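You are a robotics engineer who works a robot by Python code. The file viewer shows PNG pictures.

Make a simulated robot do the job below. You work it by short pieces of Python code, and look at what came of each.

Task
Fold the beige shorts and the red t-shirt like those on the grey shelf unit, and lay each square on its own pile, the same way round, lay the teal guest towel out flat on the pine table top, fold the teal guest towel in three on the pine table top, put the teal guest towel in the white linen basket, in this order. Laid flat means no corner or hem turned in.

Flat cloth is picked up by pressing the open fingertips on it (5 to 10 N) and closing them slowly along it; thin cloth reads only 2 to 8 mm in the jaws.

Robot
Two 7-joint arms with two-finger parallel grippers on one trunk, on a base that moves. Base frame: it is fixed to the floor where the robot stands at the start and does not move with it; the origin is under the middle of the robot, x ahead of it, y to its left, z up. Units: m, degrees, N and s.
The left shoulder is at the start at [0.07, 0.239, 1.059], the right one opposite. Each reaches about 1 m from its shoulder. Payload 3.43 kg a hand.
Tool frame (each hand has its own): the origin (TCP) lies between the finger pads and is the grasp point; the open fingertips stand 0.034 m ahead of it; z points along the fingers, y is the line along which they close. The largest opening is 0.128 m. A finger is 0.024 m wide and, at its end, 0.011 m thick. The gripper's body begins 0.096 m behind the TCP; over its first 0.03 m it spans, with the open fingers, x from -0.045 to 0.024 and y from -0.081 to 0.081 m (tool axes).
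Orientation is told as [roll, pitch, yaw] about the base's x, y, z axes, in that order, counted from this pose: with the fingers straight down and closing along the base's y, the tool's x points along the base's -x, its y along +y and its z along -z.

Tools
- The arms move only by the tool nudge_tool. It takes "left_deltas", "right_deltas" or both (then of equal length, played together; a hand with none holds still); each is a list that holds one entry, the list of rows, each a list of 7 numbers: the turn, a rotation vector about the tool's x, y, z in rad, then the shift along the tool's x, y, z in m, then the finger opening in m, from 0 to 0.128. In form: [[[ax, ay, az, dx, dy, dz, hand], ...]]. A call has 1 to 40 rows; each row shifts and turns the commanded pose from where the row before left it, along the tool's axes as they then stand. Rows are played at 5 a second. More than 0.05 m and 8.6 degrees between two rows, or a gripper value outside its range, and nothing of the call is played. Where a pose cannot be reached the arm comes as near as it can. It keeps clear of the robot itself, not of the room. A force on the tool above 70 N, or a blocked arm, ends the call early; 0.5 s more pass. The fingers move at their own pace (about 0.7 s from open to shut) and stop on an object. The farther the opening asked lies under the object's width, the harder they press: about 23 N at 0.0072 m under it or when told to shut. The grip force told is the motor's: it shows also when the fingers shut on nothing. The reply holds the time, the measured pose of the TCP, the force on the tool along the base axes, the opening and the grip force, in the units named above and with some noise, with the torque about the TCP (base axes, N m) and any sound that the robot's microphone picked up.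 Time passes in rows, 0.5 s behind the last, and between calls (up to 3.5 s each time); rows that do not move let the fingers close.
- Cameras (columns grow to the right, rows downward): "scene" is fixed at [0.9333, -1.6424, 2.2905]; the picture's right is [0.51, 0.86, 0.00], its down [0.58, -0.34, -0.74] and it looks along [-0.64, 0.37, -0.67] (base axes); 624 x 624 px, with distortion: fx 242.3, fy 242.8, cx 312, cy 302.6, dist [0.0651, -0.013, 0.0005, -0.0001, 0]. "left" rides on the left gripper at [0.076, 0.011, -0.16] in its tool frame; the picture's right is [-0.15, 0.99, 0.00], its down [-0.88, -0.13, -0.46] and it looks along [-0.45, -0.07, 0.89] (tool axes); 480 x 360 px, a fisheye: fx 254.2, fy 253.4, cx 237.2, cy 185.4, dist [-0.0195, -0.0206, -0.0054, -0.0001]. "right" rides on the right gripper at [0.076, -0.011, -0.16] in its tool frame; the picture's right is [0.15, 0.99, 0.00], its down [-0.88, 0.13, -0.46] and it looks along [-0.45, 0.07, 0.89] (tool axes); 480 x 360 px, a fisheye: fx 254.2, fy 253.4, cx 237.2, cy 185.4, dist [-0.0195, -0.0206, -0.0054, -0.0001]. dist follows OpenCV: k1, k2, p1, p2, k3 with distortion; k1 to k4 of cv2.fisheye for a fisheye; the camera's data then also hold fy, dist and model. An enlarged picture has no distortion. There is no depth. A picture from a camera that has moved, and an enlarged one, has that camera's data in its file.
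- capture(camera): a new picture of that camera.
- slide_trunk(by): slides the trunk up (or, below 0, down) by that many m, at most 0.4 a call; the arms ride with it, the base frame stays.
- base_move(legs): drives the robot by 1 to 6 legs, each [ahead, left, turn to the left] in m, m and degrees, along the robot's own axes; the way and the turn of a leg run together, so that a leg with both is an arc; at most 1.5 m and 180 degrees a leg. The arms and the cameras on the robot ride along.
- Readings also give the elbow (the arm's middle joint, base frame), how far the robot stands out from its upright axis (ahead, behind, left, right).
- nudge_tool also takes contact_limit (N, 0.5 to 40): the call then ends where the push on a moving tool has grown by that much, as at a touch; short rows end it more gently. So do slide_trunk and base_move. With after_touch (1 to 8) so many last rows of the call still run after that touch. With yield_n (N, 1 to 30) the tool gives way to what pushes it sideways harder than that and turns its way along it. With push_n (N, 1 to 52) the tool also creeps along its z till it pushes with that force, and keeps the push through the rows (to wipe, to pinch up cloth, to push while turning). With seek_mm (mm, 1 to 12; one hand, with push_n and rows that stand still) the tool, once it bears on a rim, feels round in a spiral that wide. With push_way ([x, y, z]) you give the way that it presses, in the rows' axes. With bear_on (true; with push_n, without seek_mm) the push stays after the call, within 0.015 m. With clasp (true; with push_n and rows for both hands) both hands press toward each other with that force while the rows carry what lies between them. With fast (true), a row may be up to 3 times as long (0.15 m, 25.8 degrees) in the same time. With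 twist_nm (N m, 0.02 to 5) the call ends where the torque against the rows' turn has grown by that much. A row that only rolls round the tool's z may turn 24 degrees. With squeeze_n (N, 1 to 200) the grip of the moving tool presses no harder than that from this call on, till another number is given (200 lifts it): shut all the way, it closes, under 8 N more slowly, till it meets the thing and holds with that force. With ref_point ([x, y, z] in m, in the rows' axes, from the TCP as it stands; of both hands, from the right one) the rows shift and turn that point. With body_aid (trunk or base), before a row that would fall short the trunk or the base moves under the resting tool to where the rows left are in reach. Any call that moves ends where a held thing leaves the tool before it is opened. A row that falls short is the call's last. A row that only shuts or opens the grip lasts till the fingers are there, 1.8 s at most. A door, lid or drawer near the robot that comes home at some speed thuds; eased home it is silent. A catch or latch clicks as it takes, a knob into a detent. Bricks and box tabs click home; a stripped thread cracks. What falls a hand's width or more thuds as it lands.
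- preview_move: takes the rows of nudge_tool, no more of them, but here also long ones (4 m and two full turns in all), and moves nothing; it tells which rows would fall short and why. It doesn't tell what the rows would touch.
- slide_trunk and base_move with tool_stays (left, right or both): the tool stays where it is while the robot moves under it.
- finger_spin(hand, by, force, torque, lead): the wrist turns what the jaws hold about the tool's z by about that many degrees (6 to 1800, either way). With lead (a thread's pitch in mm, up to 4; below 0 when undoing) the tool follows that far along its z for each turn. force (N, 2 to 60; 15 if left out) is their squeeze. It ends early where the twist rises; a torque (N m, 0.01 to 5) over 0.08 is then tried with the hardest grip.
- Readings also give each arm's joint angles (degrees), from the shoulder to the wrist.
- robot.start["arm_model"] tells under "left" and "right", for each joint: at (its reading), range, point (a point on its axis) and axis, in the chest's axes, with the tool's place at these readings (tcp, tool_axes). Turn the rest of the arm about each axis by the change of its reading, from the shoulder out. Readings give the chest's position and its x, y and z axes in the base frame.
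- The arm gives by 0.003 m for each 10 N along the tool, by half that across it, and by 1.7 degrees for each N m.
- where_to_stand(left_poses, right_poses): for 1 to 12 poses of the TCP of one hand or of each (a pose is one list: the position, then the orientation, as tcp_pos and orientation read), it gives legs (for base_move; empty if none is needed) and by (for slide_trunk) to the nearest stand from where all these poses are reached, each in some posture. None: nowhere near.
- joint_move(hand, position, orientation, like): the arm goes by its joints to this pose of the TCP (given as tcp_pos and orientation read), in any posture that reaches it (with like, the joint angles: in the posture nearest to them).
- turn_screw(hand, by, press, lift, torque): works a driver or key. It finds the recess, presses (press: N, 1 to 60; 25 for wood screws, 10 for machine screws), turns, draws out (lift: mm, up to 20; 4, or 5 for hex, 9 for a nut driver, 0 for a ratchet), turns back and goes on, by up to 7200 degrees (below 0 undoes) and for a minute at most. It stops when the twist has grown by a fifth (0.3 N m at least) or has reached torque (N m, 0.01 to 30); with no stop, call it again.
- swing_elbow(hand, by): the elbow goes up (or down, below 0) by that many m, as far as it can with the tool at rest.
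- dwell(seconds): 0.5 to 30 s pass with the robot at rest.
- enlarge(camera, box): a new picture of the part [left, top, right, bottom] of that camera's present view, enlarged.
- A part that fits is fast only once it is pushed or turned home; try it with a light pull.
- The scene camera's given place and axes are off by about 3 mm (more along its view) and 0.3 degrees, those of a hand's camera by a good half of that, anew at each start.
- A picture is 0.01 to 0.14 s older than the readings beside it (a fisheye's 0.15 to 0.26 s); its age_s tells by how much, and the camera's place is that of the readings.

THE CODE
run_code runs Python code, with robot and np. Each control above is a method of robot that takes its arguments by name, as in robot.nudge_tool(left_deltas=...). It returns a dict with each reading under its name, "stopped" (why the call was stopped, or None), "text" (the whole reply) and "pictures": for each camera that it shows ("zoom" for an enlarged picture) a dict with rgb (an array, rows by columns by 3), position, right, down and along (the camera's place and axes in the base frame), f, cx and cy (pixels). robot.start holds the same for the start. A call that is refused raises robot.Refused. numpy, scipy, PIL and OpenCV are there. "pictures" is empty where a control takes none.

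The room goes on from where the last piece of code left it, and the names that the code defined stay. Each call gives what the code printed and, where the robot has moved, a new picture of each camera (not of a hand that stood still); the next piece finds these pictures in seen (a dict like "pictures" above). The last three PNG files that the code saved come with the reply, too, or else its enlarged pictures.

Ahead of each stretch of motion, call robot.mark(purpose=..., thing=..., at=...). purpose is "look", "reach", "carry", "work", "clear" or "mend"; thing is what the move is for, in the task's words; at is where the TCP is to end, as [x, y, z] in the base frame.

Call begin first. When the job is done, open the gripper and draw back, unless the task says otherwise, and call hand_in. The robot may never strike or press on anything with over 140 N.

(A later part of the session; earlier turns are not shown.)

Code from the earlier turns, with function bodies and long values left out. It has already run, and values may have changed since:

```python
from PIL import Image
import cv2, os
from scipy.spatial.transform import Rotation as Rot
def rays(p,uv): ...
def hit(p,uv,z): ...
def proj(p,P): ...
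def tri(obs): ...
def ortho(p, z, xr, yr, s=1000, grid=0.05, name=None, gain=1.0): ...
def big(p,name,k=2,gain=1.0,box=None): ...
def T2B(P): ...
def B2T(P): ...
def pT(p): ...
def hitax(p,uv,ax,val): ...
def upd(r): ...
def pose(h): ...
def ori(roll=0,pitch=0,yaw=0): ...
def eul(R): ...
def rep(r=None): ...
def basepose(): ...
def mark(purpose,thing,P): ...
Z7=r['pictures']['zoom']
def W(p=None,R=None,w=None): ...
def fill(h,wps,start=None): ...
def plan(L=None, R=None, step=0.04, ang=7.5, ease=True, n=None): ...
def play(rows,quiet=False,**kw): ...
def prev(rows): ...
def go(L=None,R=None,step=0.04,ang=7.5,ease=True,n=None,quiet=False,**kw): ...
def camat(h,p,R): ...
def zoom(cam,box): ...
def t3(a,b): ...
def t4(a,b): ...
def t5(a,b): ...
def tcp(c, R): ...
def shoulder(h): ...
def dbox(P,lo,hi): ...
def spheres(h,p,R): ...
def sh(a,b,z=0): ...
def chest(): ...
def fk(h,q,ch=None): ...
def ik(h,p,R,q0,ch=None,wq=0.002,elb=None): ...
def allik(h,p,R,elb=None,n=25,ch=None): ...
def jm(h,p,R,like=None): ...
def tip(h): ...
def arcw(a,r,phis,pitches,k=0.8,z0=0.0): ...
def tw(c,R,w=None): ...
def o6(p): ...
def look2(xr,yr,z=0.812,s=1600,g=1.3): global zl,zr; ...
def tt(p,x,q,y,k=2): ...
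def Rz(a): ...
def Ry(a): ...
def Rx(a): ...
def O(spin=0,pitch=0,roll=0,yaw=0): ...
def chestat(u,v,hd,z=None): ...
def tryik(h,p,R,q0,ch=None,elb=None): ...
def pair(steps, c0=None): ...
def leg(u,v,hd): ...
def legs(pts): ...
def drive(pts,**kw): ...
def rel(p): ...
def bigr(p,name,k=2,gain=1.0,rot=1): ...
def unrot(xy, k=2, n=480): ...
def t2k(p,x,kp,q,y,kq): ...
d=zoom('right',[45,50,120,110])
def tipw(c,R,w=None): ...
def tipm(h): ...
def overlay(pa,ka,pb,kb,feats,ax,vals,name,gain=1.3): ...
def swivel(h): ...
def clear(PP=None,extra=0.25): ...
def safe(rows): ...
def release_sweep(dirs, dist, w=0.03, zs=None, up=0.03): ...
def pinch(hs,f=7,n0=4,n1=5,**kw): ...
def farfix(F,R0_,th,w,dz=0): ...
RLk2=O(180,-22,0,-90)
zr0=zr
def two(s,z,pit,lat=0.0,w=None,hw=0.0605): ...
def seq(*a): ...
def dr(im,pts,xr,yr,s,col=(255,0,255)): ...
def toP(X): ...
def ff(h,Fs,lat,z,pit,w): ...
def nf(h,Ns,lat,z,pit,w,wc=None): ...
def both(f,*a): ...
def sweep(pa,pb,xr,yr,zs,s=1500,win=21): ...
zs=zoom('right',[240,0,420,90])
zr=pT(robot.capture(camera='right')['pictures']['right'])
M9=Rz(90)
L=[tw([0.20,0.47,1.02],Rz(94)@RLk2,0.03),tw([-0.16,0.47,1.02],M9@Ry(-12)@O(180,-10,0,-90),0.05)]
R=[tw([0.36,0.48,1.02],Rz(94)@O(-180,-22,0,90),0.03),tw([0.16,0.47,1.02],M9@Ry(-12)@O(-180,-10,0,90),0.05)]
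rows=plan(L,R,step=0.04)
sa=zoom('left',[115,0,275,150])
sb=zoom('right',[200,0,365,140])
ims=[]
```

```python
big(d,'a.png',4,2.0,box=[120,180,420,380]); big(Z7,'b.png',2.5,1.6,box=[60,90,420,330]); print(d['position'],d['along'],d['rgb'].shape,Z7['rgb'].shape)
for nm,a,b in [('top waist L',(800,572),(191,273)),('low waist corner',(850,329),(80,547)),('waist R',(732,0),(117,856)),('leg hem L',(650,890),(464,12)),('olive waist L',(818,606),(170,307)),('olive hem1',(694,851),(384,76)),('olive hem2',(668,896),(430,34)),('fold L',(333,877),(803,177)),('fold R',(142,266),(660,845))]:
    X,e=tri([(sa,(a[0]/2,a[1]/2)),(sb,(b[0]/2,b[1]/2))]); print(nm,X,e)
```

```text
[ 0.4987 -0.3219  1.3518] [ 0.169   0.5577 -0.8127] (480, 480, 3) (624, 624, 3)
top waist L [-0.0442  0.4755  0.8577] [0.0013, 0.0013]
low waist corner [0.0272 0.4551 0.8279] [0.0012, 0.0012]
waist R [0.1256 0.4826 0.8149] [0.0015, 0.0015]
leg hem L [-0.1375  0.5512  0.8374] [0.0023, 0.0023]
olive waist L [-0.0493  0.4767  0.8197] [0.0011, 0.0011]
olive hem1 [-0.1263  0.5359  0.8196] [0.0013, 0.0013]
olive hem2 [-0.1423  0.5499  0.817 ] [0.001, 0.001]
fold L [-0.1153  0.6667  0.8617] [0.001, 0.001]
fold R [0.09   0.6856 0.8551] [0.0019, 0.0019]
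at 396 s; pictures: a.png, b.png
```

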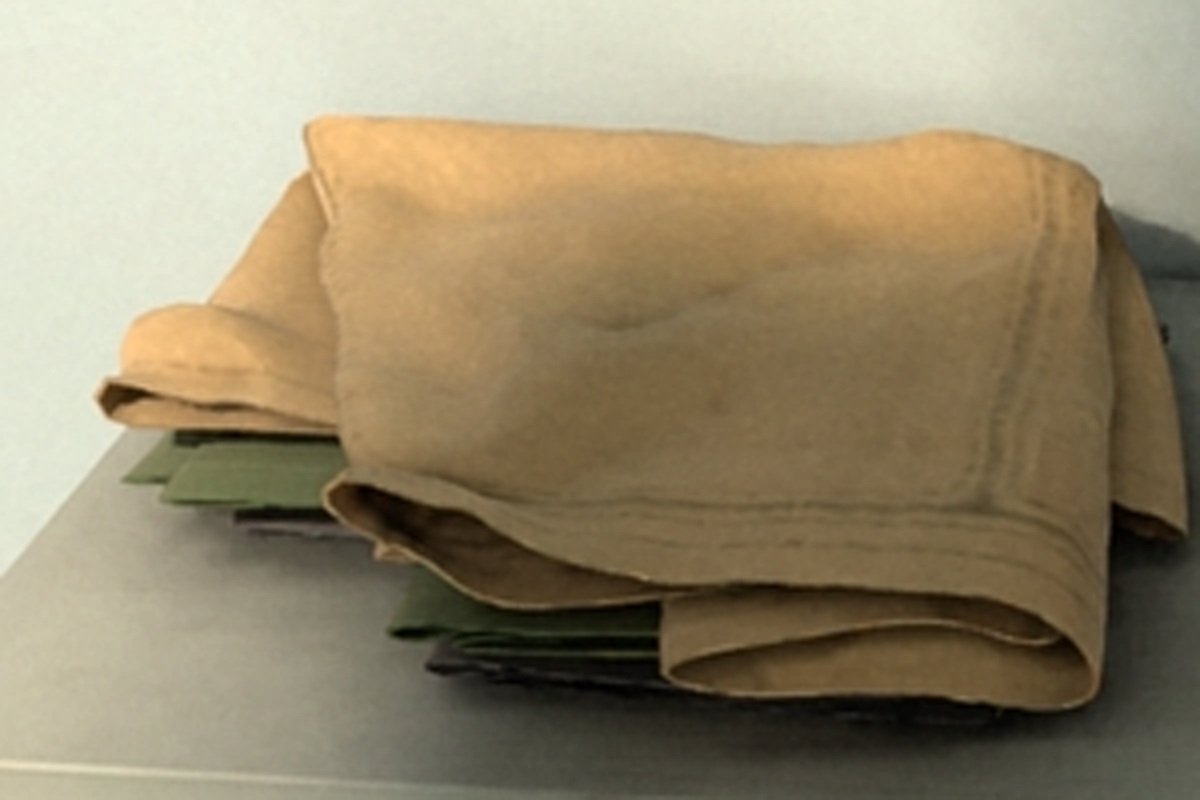

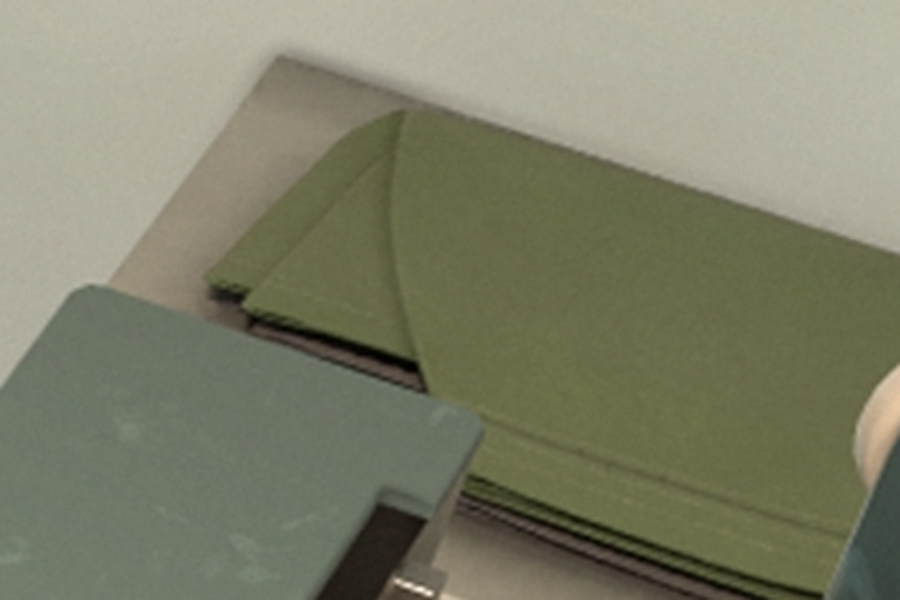

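```python
def LS(lean,yaw,pit=0): return Rz(90+yaw)@Ry(-pit)@O(180,-lean,0,-90)
print(LS(65,20)[:,2],LS(65,20)[:,0])
L=[tw([-0.22,0.50,0.99],LS(35,8,6),0.04),tw([-0.215,0.555,0.885],LS(68,18),0.04)]
rows=plan(L,None,step=0.035)
if safe(rows):
    mark('mend','beige shorts',L[-1][0]); play(rows)
    zl=pT(robot.capture(camera='left')['pictures']['left']); big(zl,'a.png',2,1.8)
    sa=zoom('left',[140,20,330,190]); big(sa,'b.png',2,2.2)
```

```text
[ 0.8517  0.31   -0.4226] [0.3971 0.1445 0.9063]
 clear left wallshelf 0.846 back 1.136 side 0.125 table 0.673  wrist dist 0.32..0.43
9 rows: every row is in reach
  >> left joints allow a turn about the tool's z of: [110.0, -270.0]
t 398.5 stopped: None
  left P [-0.2417  0.5457  0.9088] rpy [   0.3   68.  -161.4] F [-1.8  3.   0.3] w 0.0397 gf 0.0 elb [-0.62  0.2   1.09] q [96.1, 99.6, -114.4, 124.0, -29.5, 33.0, -82.9]
  right P [0.1532 0.4612 1.0544] rpy [12.2  9.6  2.5] F [-0.2  0.3  0.9] w 0.05 gf 0.1 elb [0.53 0.34 1.3 ] q [120.6, 30.3, -93.3, 127.7, -72.6, 72.9, -5.8]
at 399 s; pictures: scene, left, a.png, b.png
```

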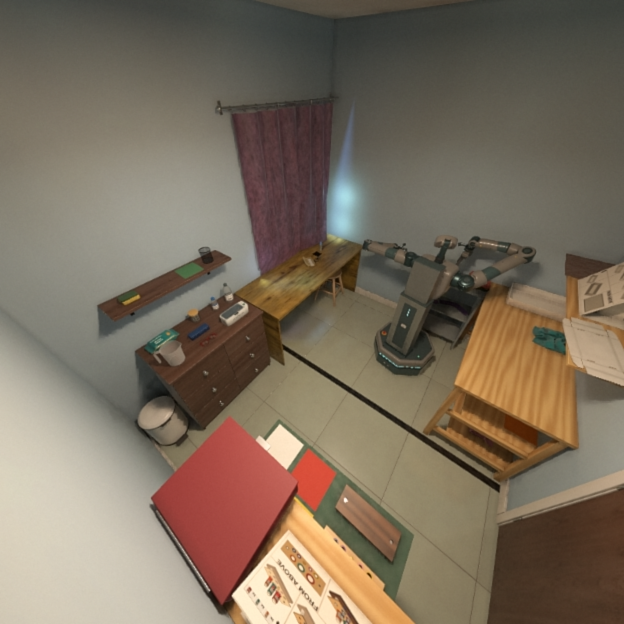

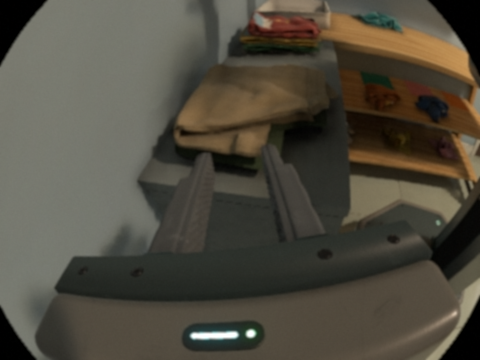

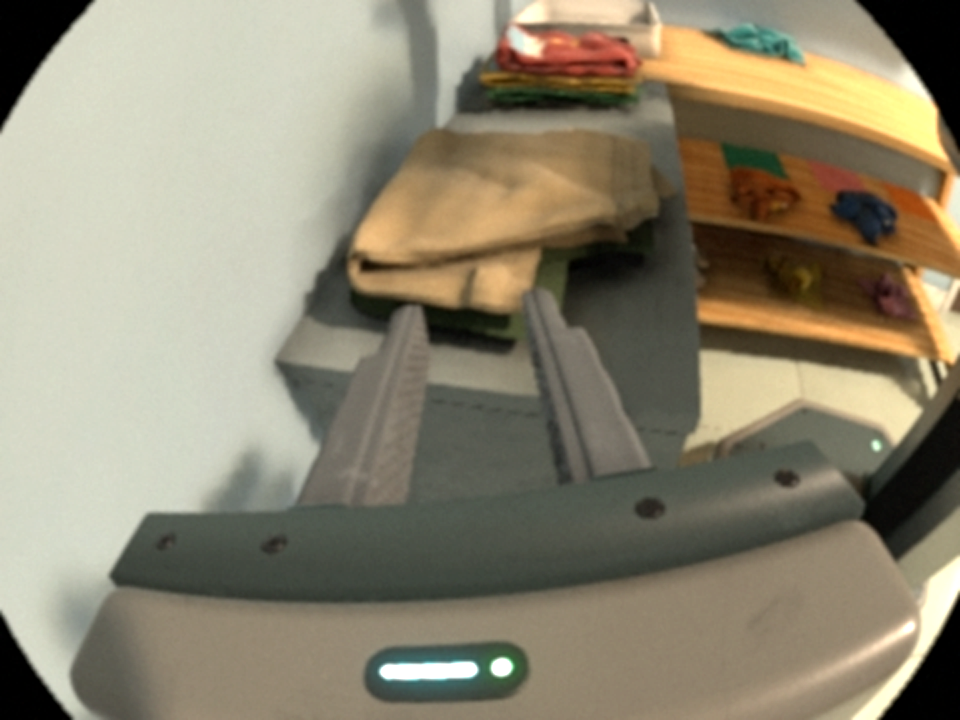

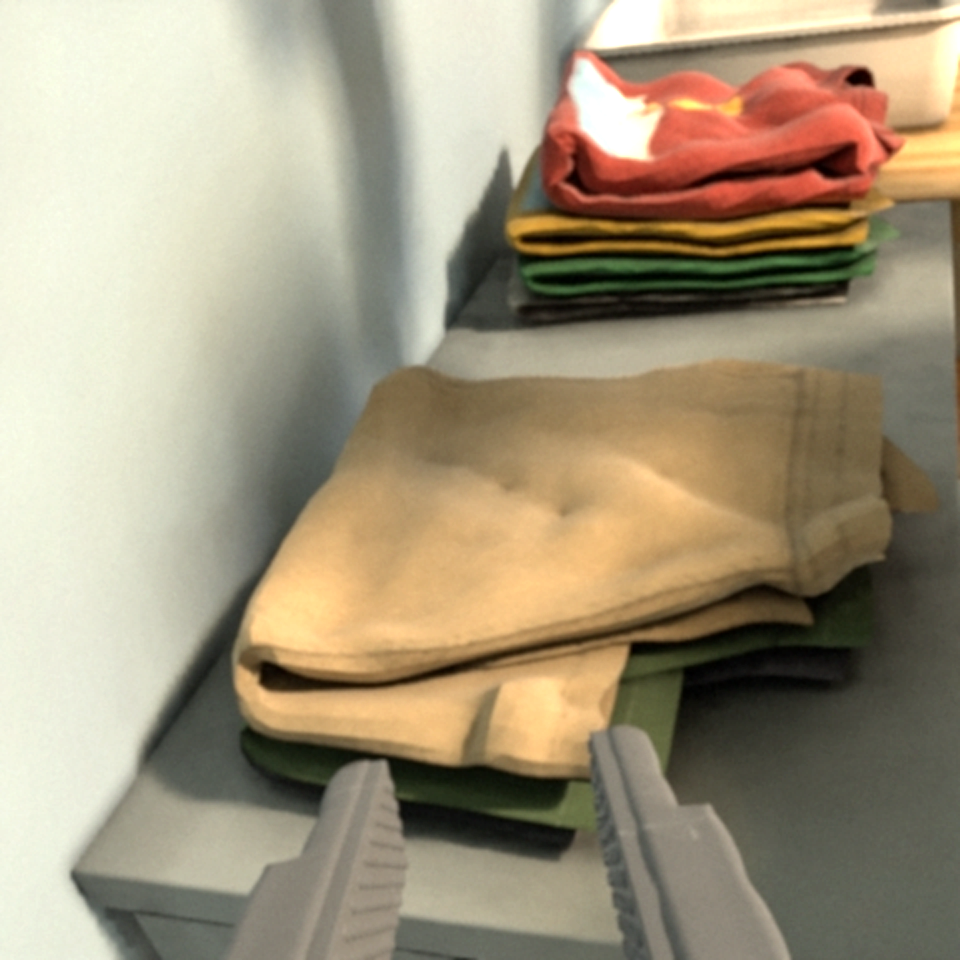

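```python
def RS(pit,yaw,lean=0): return Rz(90+yaw)@Ry(-pit)@O(-180,-lean,0,90)
Rg=RS(58,18); print(Rg[:,2],Rg[:,1])
R=[tipw([0.06,0.44,0.94],RS(38,10,5),0.04),tipw([-0.018,0.435,0.868],Rg,0.04)]
rows=plan(None,R,step=0.035)
if safe(rows):
    mark('mend','beige shorts',R[-1][0]); play(rows)
    zr=pT(robot.capture(camera='right')['pictures']['right']); big(zr,'a.png',2,1.8)
    sb=zoom('right',[190,40,370,210]); big(sb,'b.png',2,2.2)
    sa=zoom('left',[240,50,350,160]); big(sa,'c.png',2,2.2)
```

```text
[-0.2621  0.8065 -0.5299] [-0.1638  0.504   0.848 ]
 clear right wallshelf 0.481 back 0.759 side 0.198 table 0.377  wrist dist 0.27..0.41
8 rows: right hand would fall short: row 4, 5, 6, 7, 8 (row 4: joint 4 at its end (1 is at the shoulder); short by 0.034 m and 7.0 degrees; the last pose is in reach with the trunk moved by 0.1 m; with body_aid the robot looks for a place from which the rows are in reach)
NOT PLAYED
at 399 s; pictures: scene
```

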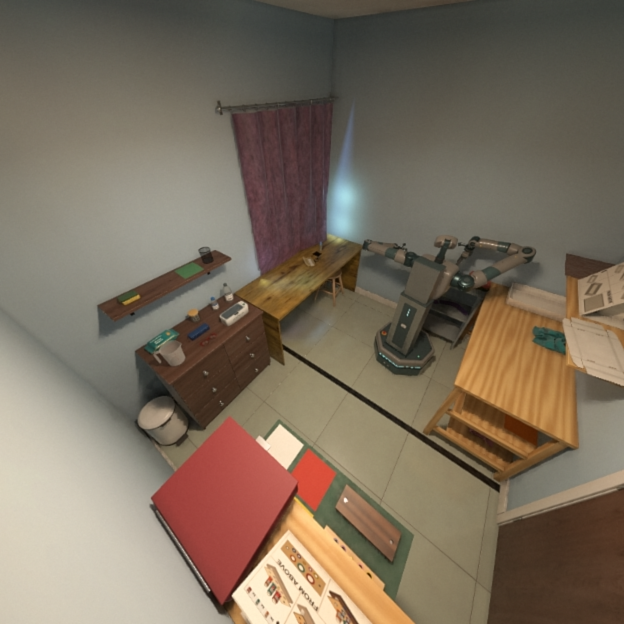

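```python
mark('mend','beige shorts',[-0.01,0.41,0.886])
r=drive([(0.028,-0.092,78.2)],tool_stays='left')
R=[tipw([0.06,0.39,0.94],RS(38,10,5),0.04),tipw([-0.018,0.435,0.868],Rg,0.04)]
rows=plan(None,R,step=0.035)
if safe(rows):
    play(rows)
    zr=pT(robot.capture(camera='right')['pictures']['right']); big(zr,'a.png',2,1.8)
    sb=zoom('right',[190,40,370,210]); big(sb,'b.png',2,2.2)
    sa=zoom('left',[240,50,350,160]); big(sa,'c.png',2,2.2)
```

```text
t 402.1 stopped: None
  left P [-0.2403  0.5493  0.9087] rpy [   0.2   67.9 -161.6] F [-1.9  3.  -0.4] w 0.0397 gf 0.0 elb [-0.59  0.19  1.1 ] q [94.2, 83.4, -111.7, 103.4, -17.8, 37.5, -89.8]
  right P [0.1546 0.3344 1.0544] rpy [12.2  9.5  2.4] F [-0.1 -0.2  0.5] w 0.05 gf 0.0 elb [0.53 0.22 1.3 ] q [120.7, 30.3, -93.2, 127.8, -72.6, 72.9, -5.7]
base [ 0.022 -0.093 78.1  ]
 clear right wallshelf 0.480 back 0.757 side 0.325 table 0.377  wrist dist 0.35..0.41
9 rows: every row is in reach
  >> right joints allow a turn about the tool's z of: [170.0, -80.0]
t 404.4 stopped: None
  left P [-0.24    0.5491  0.9088] rpy [   0.1   67.9 -161.7] F [-1.7  2.9 -0.2] w 0.0397 gf 0.0 elb [-0.59  0.19  1.1 ] q [94.3, 83.4, -111.7, 103.6, -18.1, 37.3, -89.5]
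  right P [-0.0088  0.4073  0.886 ] rpy [57.9  0.2 18.3] F [ 0.8  2.1 -0.2] w 0.039 gf 0.0 elb [0.32 0.35 1.17] q [100.5, -1.4, -116.9, 133.3, -156.7, 87.4, 30.6]
at 404 s; pictures: scene, right, left, a.png, b.png, c.png
```

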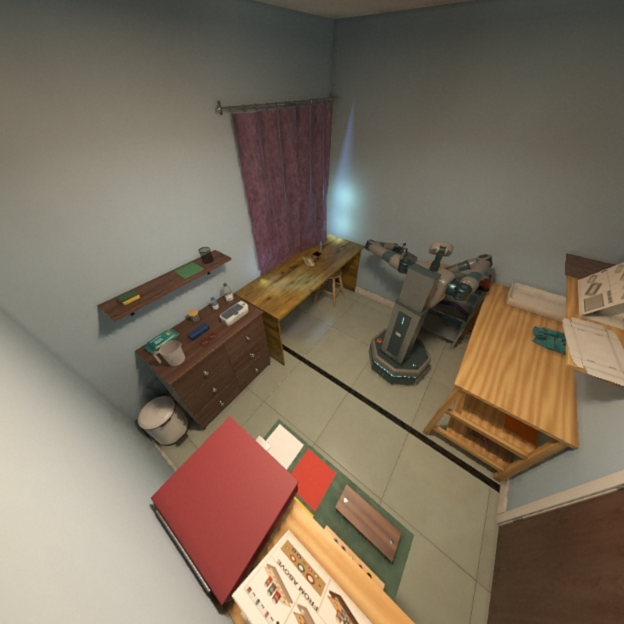

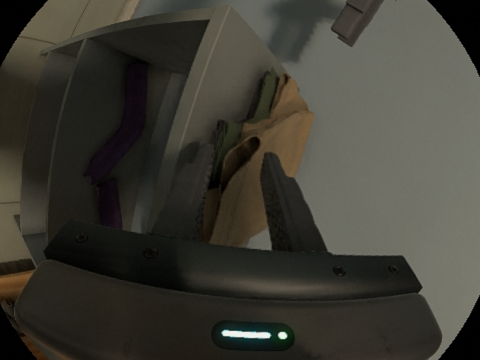

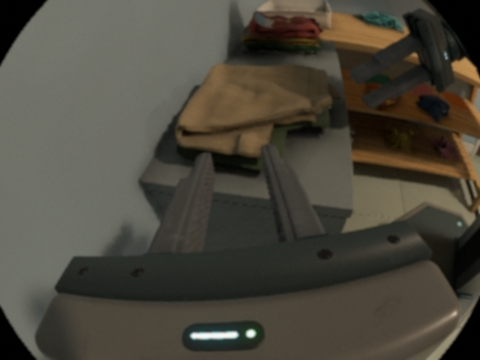

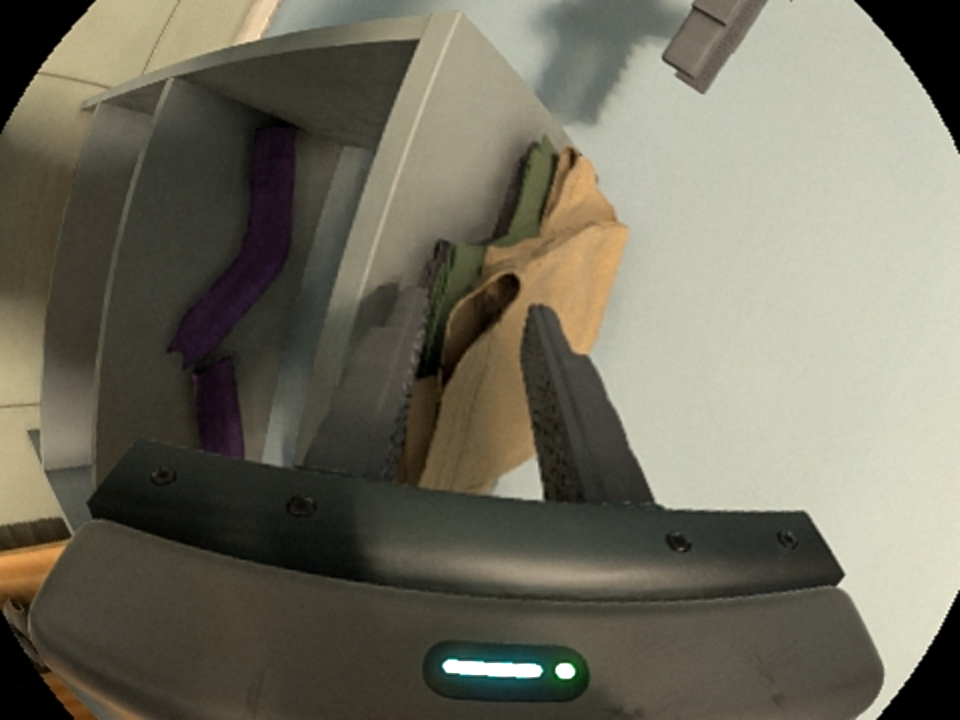

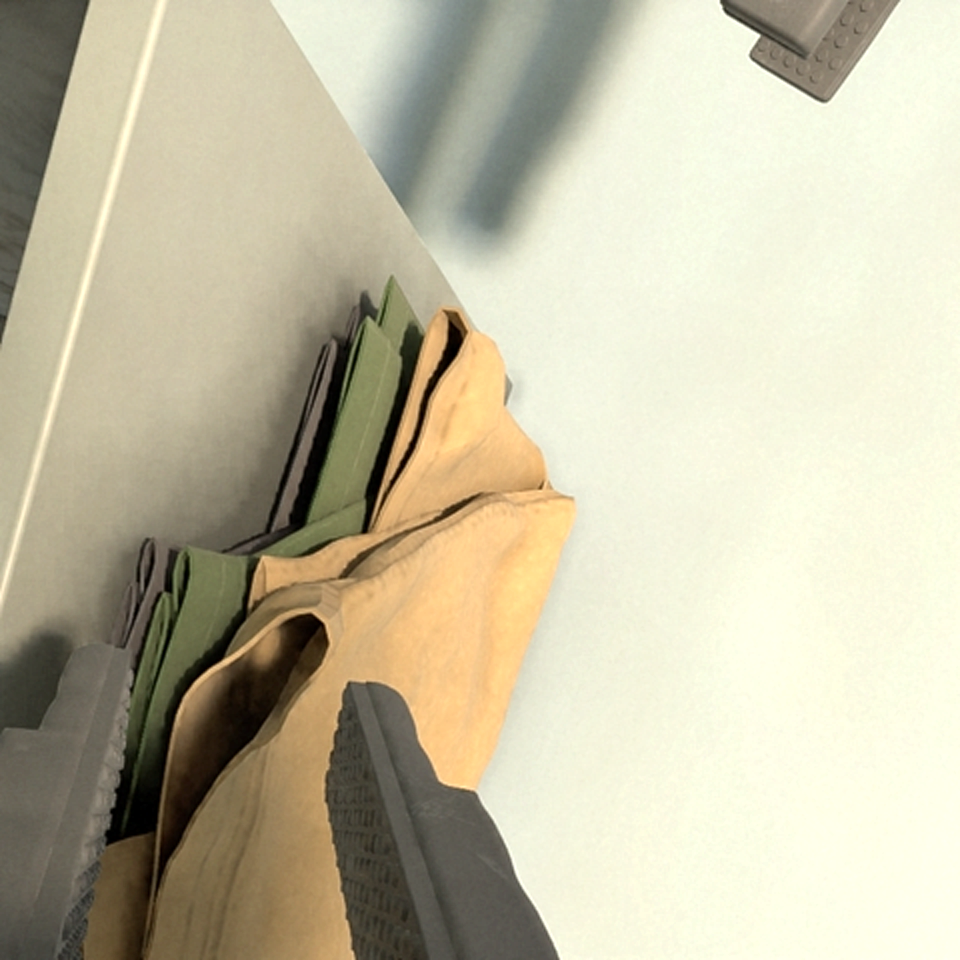

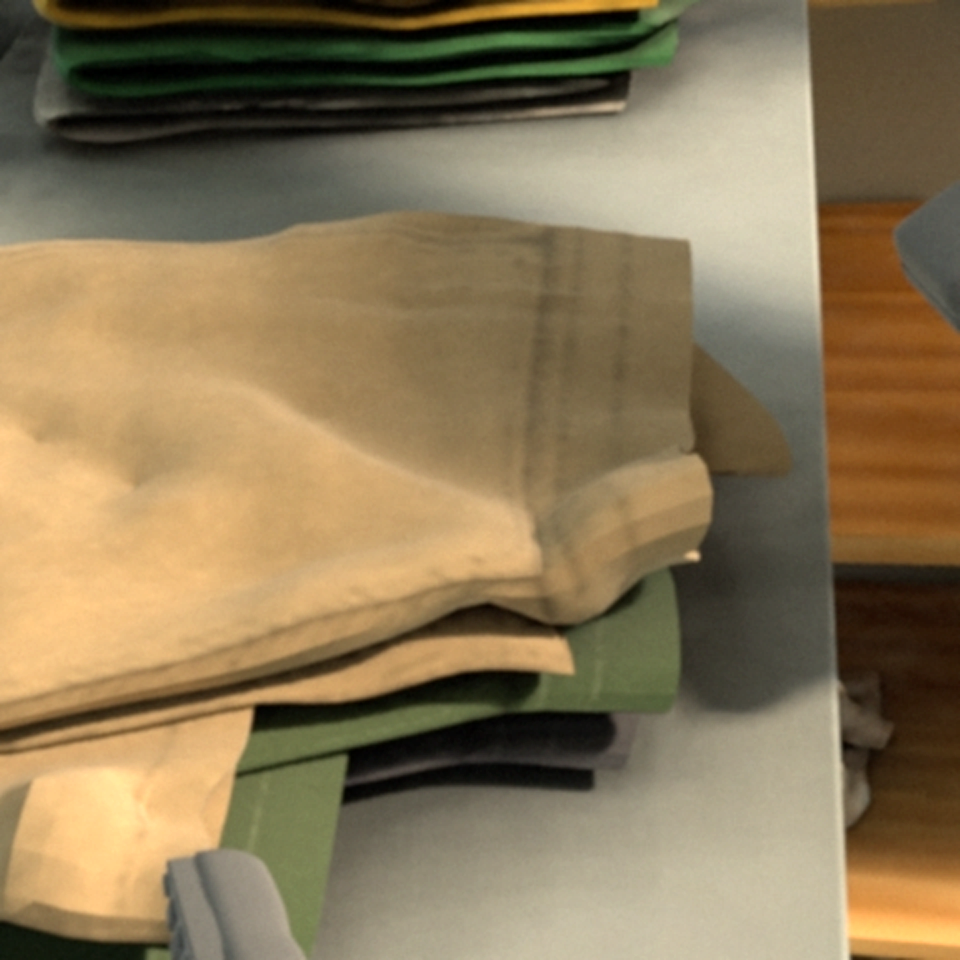

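```python
for nm,a,b in [('waist corner',(699,555),(303,611)),('inner leg corner',(574,673),(259,558)),('olive corner',(672,710),(186,548)),('outer leg/inner leg cross',(253,707),(372,530))]:
    X,e=tri([(sa,(a[0]/2,a[1]/2)),(sb,(b[0]/2,b[1]/2))]); print(nm,X,e)
pts=np.array([(303,611),(325,630),(322,660),(280,725),(230,770),(185,840),(260,640),(225,660),(190,688),(172,750),(160,850)])/2
print(hitax(sb,pts,1,0.474))
```

```text
waist corner [-0.045   0.4754  0.8539] [0.0033, 0.0033]
inner leg corner [-0.0538  0.4938  0.8312] [0.0012, 0.0012]
olive corner [-0.0502  0.4748  0.8213] [0.0015, 0.0015]
outer leg/inner leg cross [-0.0741  0.5521  0.8342] [0.0006, 0.0006]
[[-0.0433  0.474   0.8577]
 [-0.0407  0.474   0.8643]
 [-0.0342  0.474   0.8659]
 [-0.0173  0.474   0.861 ]
 [-0.0033  0.474   0.8523]
 [ 0.0165  0.474   0.8466]
 [-0.0341  0.474   0.8495]
 [-0.0272  0.474   0.8423]
 [-0.0182  0.474   0.8356]
 [-0.0027  0.474   0.8358]
 [ 0.0213  0.474   0.8408]]
at 404 s; pictures: none, as the robot has not moved
```

```python
def lowf(P,Rm,w,wc=None,sg=1): return tipw(np.array(P)+sg*Rm[:,1]*w/2,Rm,w if wc is None else wc)
Rg=RS(55,18)
R=[lowf([-0.026,0.452,0.838],Rg,0.046),lowf([-0.037,0.492,0.8365],Rg,0.046)]
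rows=plan(None,R,step=0.015)
if safe(rows):
    play(rows,quiet=True)
    rows=plan(None,[lowf([-0.037,0.492,0.838],Rg,0.03),lowf([-0.037,0.492,0.841],Rg,0.012)],step=0.006,ease=False); rows['right']+=[[0,0,0,0,0,0,0.0]]
    play(rows)
    sb=zoom('right',[170,40,350,210]); big(sb,'b.png',2,2.2)
    sa=zoom('left',[240,50,370,160]); big(sa,'c.png',2,2.2)
```

```text
clear right wallshelf 0.617 back 0.907 side 0.268 table 0.389  wrist dist 0.38..0.45
7 rows: every row is in reach
  >> right joints allow a turn about the tool's z of: [190.0, -80.0]
  >> right joints allow a turn about the tool's z of: [180.0, -80.0]
t 412.4 stopped: None
  left P [-0.2403  0.5493  0.9085] rpy [   0.2   67.9 -161.6] F [-1.6  2.9  0. ] w 0.0397 gf 0.1 elb [-0.59  0.19  1.1 ] q [94.2, 83.4, -111.7, 103.6, -17.9, 37.3, -89.8]
  right P [-0.0295  0.4686  0.8657] rpy [55.  -0.3 18.3] F [ 0.6  2.5 -0.2] w 0.0042 gf 3.6 elb [0.32 0.35 1.16] q [99.5, -1.6, -116.9, 120.8, -153.7, 75.7, 24.3]
at 412 s; pictures: scene, right, b.png, c.png
```

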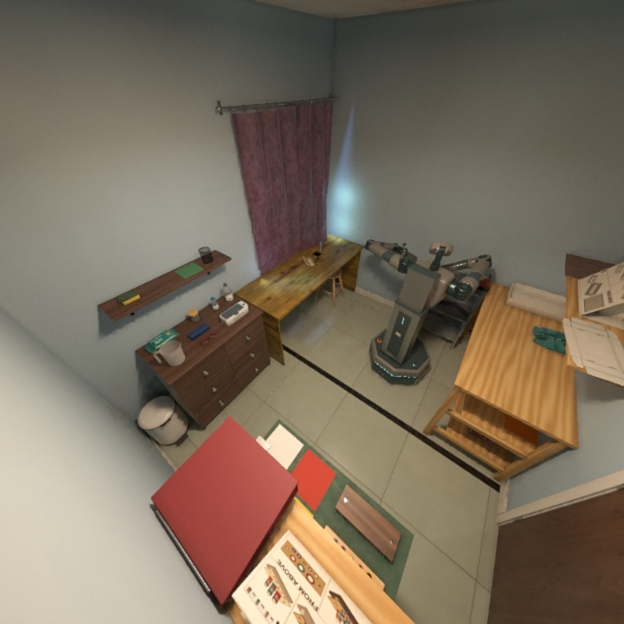

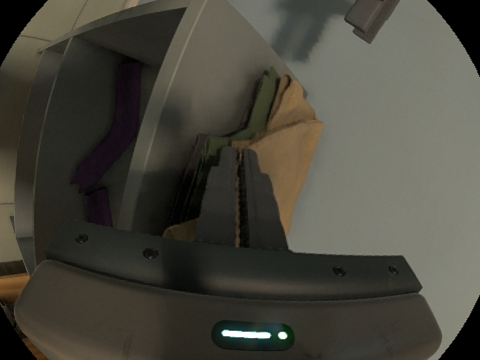

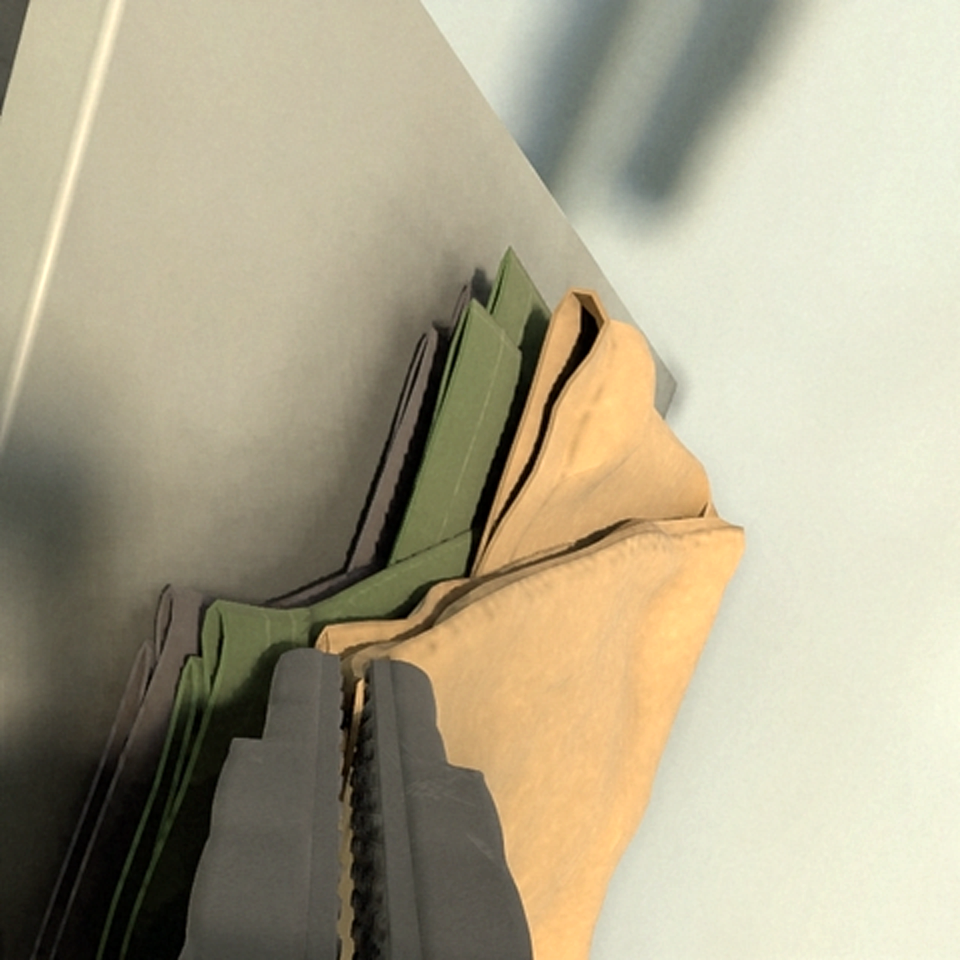

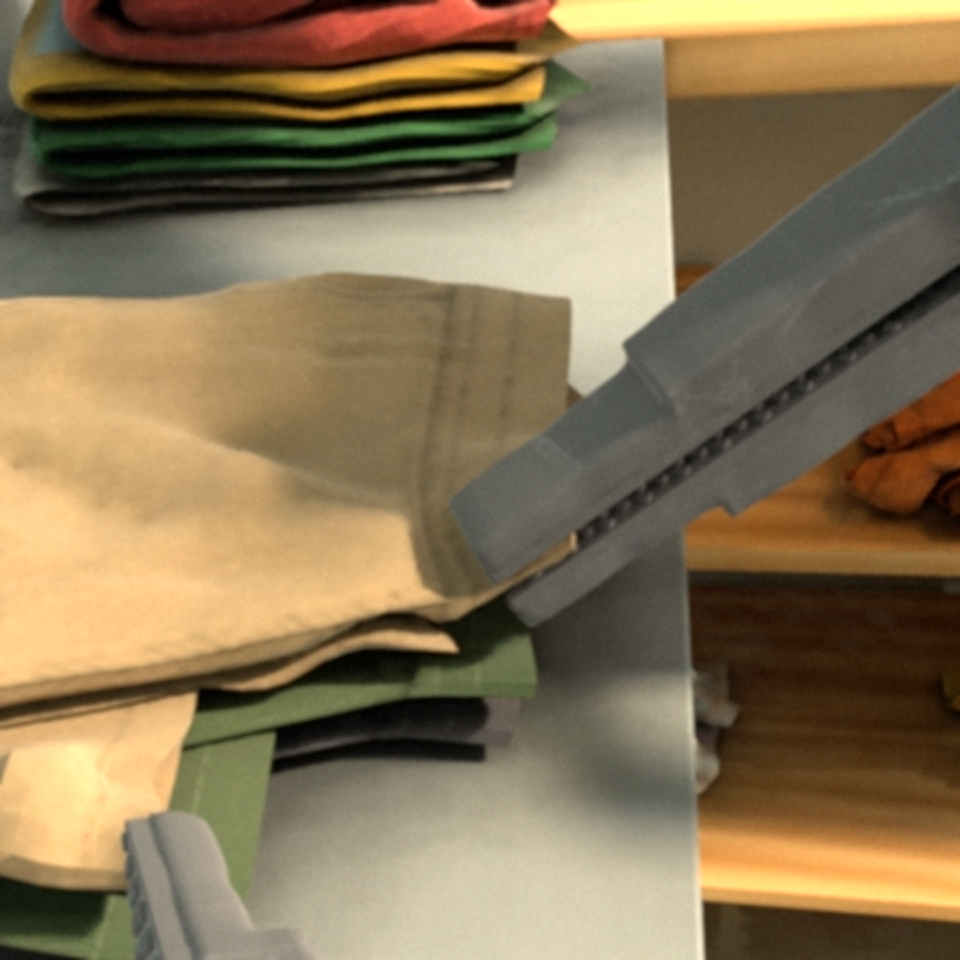

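```python
TOP0=pose('right'); t0=tipm('right'); print(t0)
def spin(Rm,a): return Rm@Rot.from_euler('z',a,degrees=True).as_matrix()
Ra=spin(RS(53,22),15); Rb=spin(RS(50,26),32); print(Rb[:,0])
R=[tipw([-0.025,0.505,0.885],Ra,0.0),tipw([0.012,0.533,0.928],Rb,0.0)]
rows=plan(None,R,step=0.015)
if safe(rows):
    mark('mend','beige shorts',R[-1][0]); play(rows)
    sa=zoom('left',[160,20,350,190]); big(sa,'c.png',2,2.2)
```

```text
[-0.0381  0.495   0.8462]
[-0.9115 -0.0656  0.4059]
 clear right wallshelf 0.545 back 0.832 side 0.219 table 0.382  wrist dist 0.44..0.45
9 rows: every row is in reach
  >> right joints allow a turn about the tool's z of: [210.0, -260.0]
t 414.9 stopped: None
  left P [-0.2404  0.5493  0.9084] rpy [   0.2   67.9 -161.6] F [-1.3  3.  -0.1] w 0.0397 gf 0.1 elb [-0.59  0.19  1.1 ] q [94.2, 83.4, -111.7, 103.6, -17.9, 37.3, -89.7]
  right P [0.0236 0.5094 0.9497] rpy [45.4 24.1  4. ] F [0.4 1.4 0. ] w 0.004 gf 2.9 elb [0.43 0.32 1.19] q [102.1, 14.0, -104.0, 119.5, -137.8, 61.8, 28.8]
at 415 s; pictures: scene, right, c.png
```

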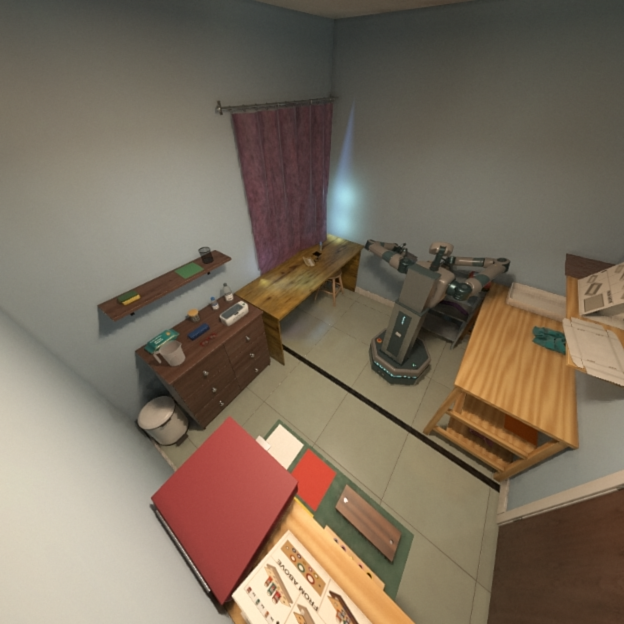

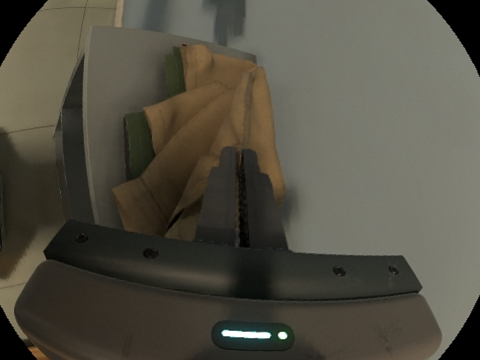

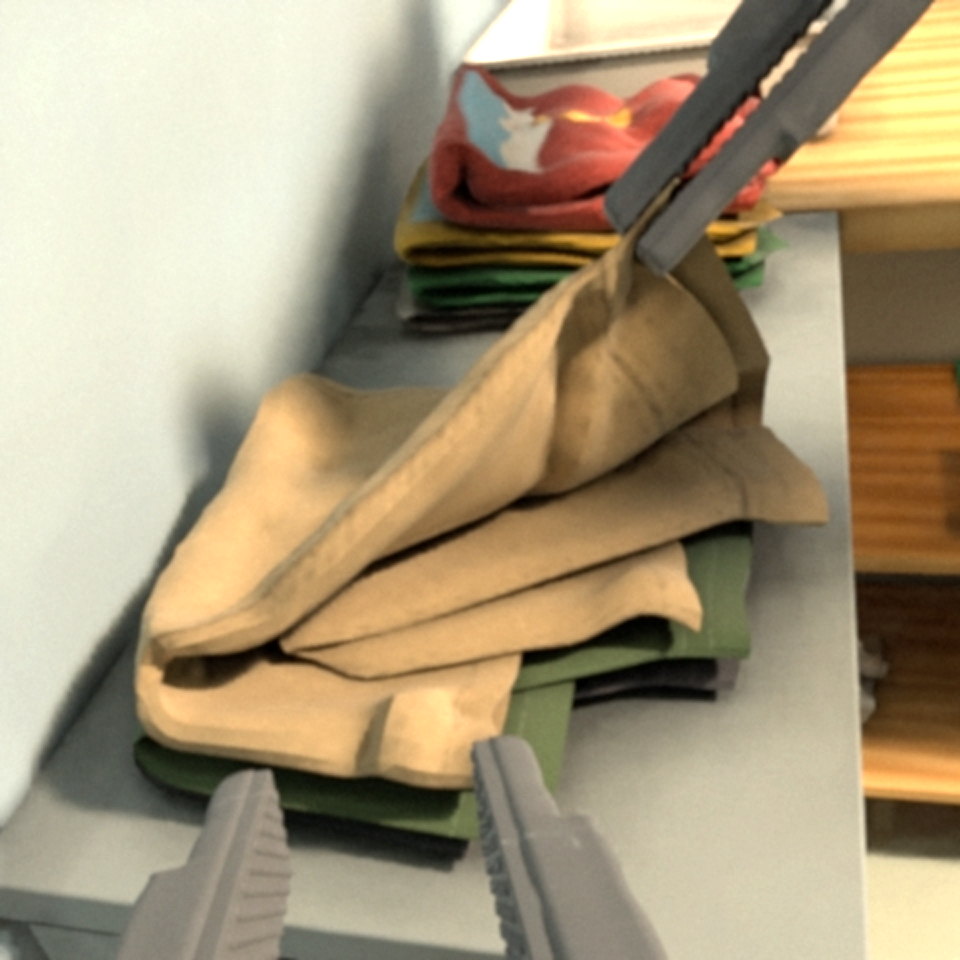

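```python
sb=zoom('right',[100,35,290,225]); big(sb,'b.png',2,2.2)
sa2=zoom('left',[170,80,290,180]); big(sa2,'a.png',2,2.0)
ortho(sb,0.835,(-0.2,0.15),(0.42,0.74),s=2400,gain=2.2,name='o2.png');
```

```text
at 415 s; pictures: b.png, a.png, o2.png
```

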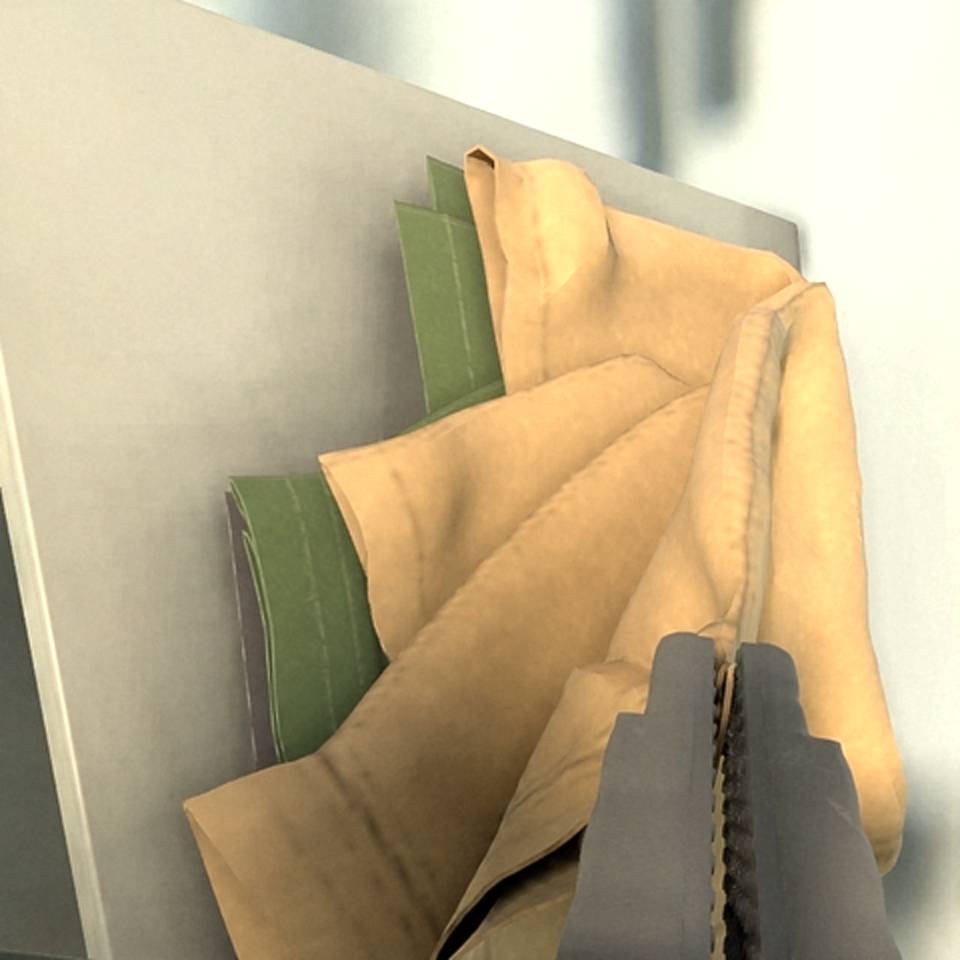

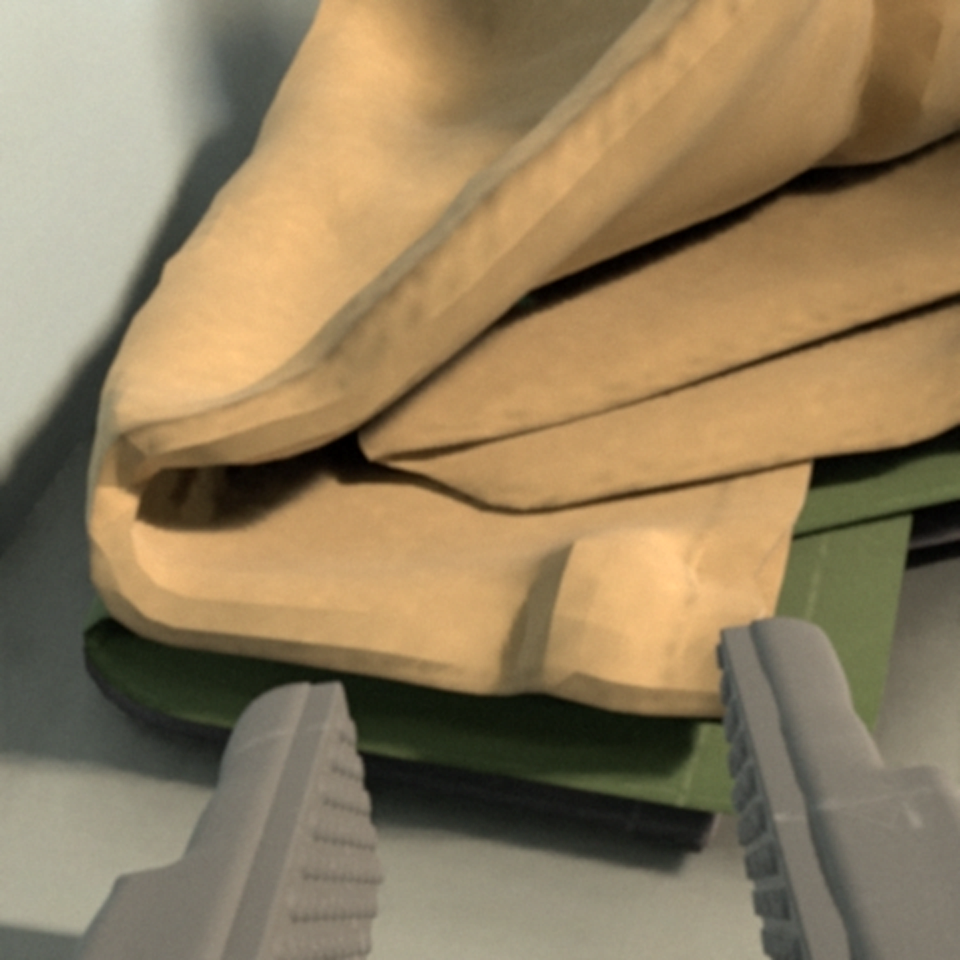

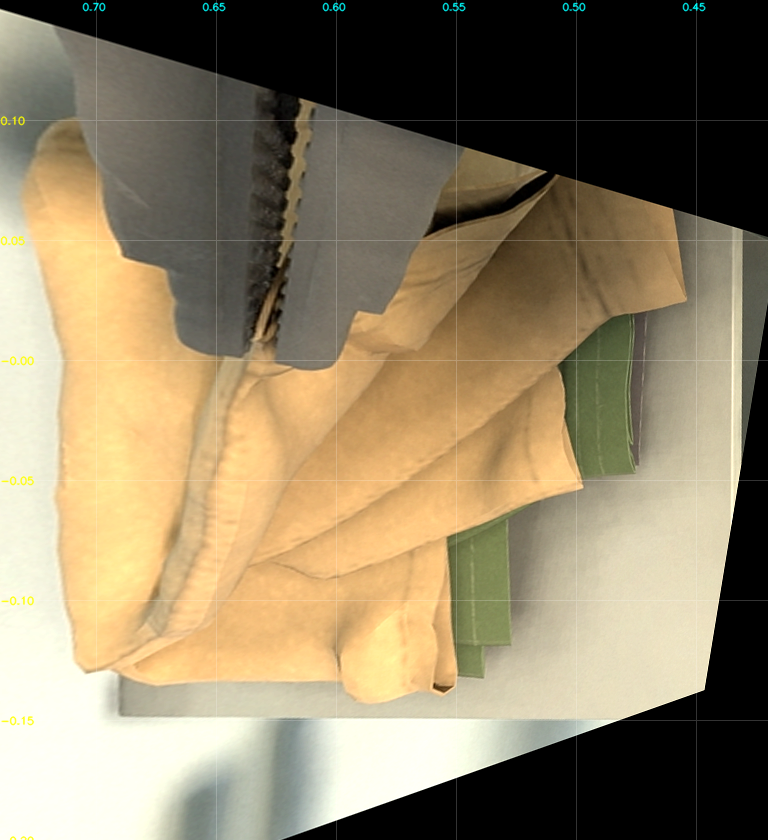

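```python
for nm,a,b in [('kink',(520,510),(632,354)),('fold tip',(372,460),(705,387)),('cross',(812,464),(505,395)),('bump foot',(505,690),(606,206)),('outer fold L top',(118,432),(815,282))]:
    X,e=tri([(sa2,(a[0]/2,a[1]/2)),(sb,(b[0]/2,b[1]/2))]); print(nm,X,e)
Rl=LS(66,22)
for w in (0.045,):
    c=np.array([-0.064,0.629,0.833]); P=tcp(c,Rl)
    pts=[]
    for sg in (-1,1):
        for yy in (w/2,w/2+0.011):
            for xx in (-0.012,0.012):
                pts.append(P+Rl@np.array([xx,sg*yy,0.034]))
    pts=np.array(pts); print(pts)
for p,n in((sa2,'a.png'),(sb,'b.png')):
    im=np.clip(cv2.resize(p['rgb'],None,fx=2,fy=2,interpolation=cv2.INTER_CUBIC)*2.0,0,255).astype(np.uint8)
    q=(proj(p,pts)*2).round().astype(np.int32)
    for k in (0,4): cv2.polylines(im,[q[[k,k+1,k+3,k+2]]],True,(255,0,255),2)
    Image.fromarray(im).save(n)
```

```text
kink [-0.0912  0.6032  0.8337] [0.001, 0.001]
fold tip [-0.0837  0.6329  0.8366] [0.0001, 0.0001]
cross [-0.0737  0.5532  0.8339] [0.0013, 0.0013]
bump foot [-0.1345  0.5965  0.8325] [0.0039, 0.0039]
outer fold L top [-0.114   0.6637  0.8625] [0.0003, 0.0003]
[[-0.0724  0.6499  0.833 ]
 [-0.0634  0.6535  0.8549]
 [-0.0765  0.6601  0.833 ]
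 [-0.0675  0.6637  0.8549]
 [-0.0556  0.6081  0.833 ]
 [-0.0465  0.6118  0.8549]
 [-0.0515  0.5979  0.833 ]
 [-0.0424  0.6016  0.8549]]
at 415 s; pictures: a.png, b.png
```

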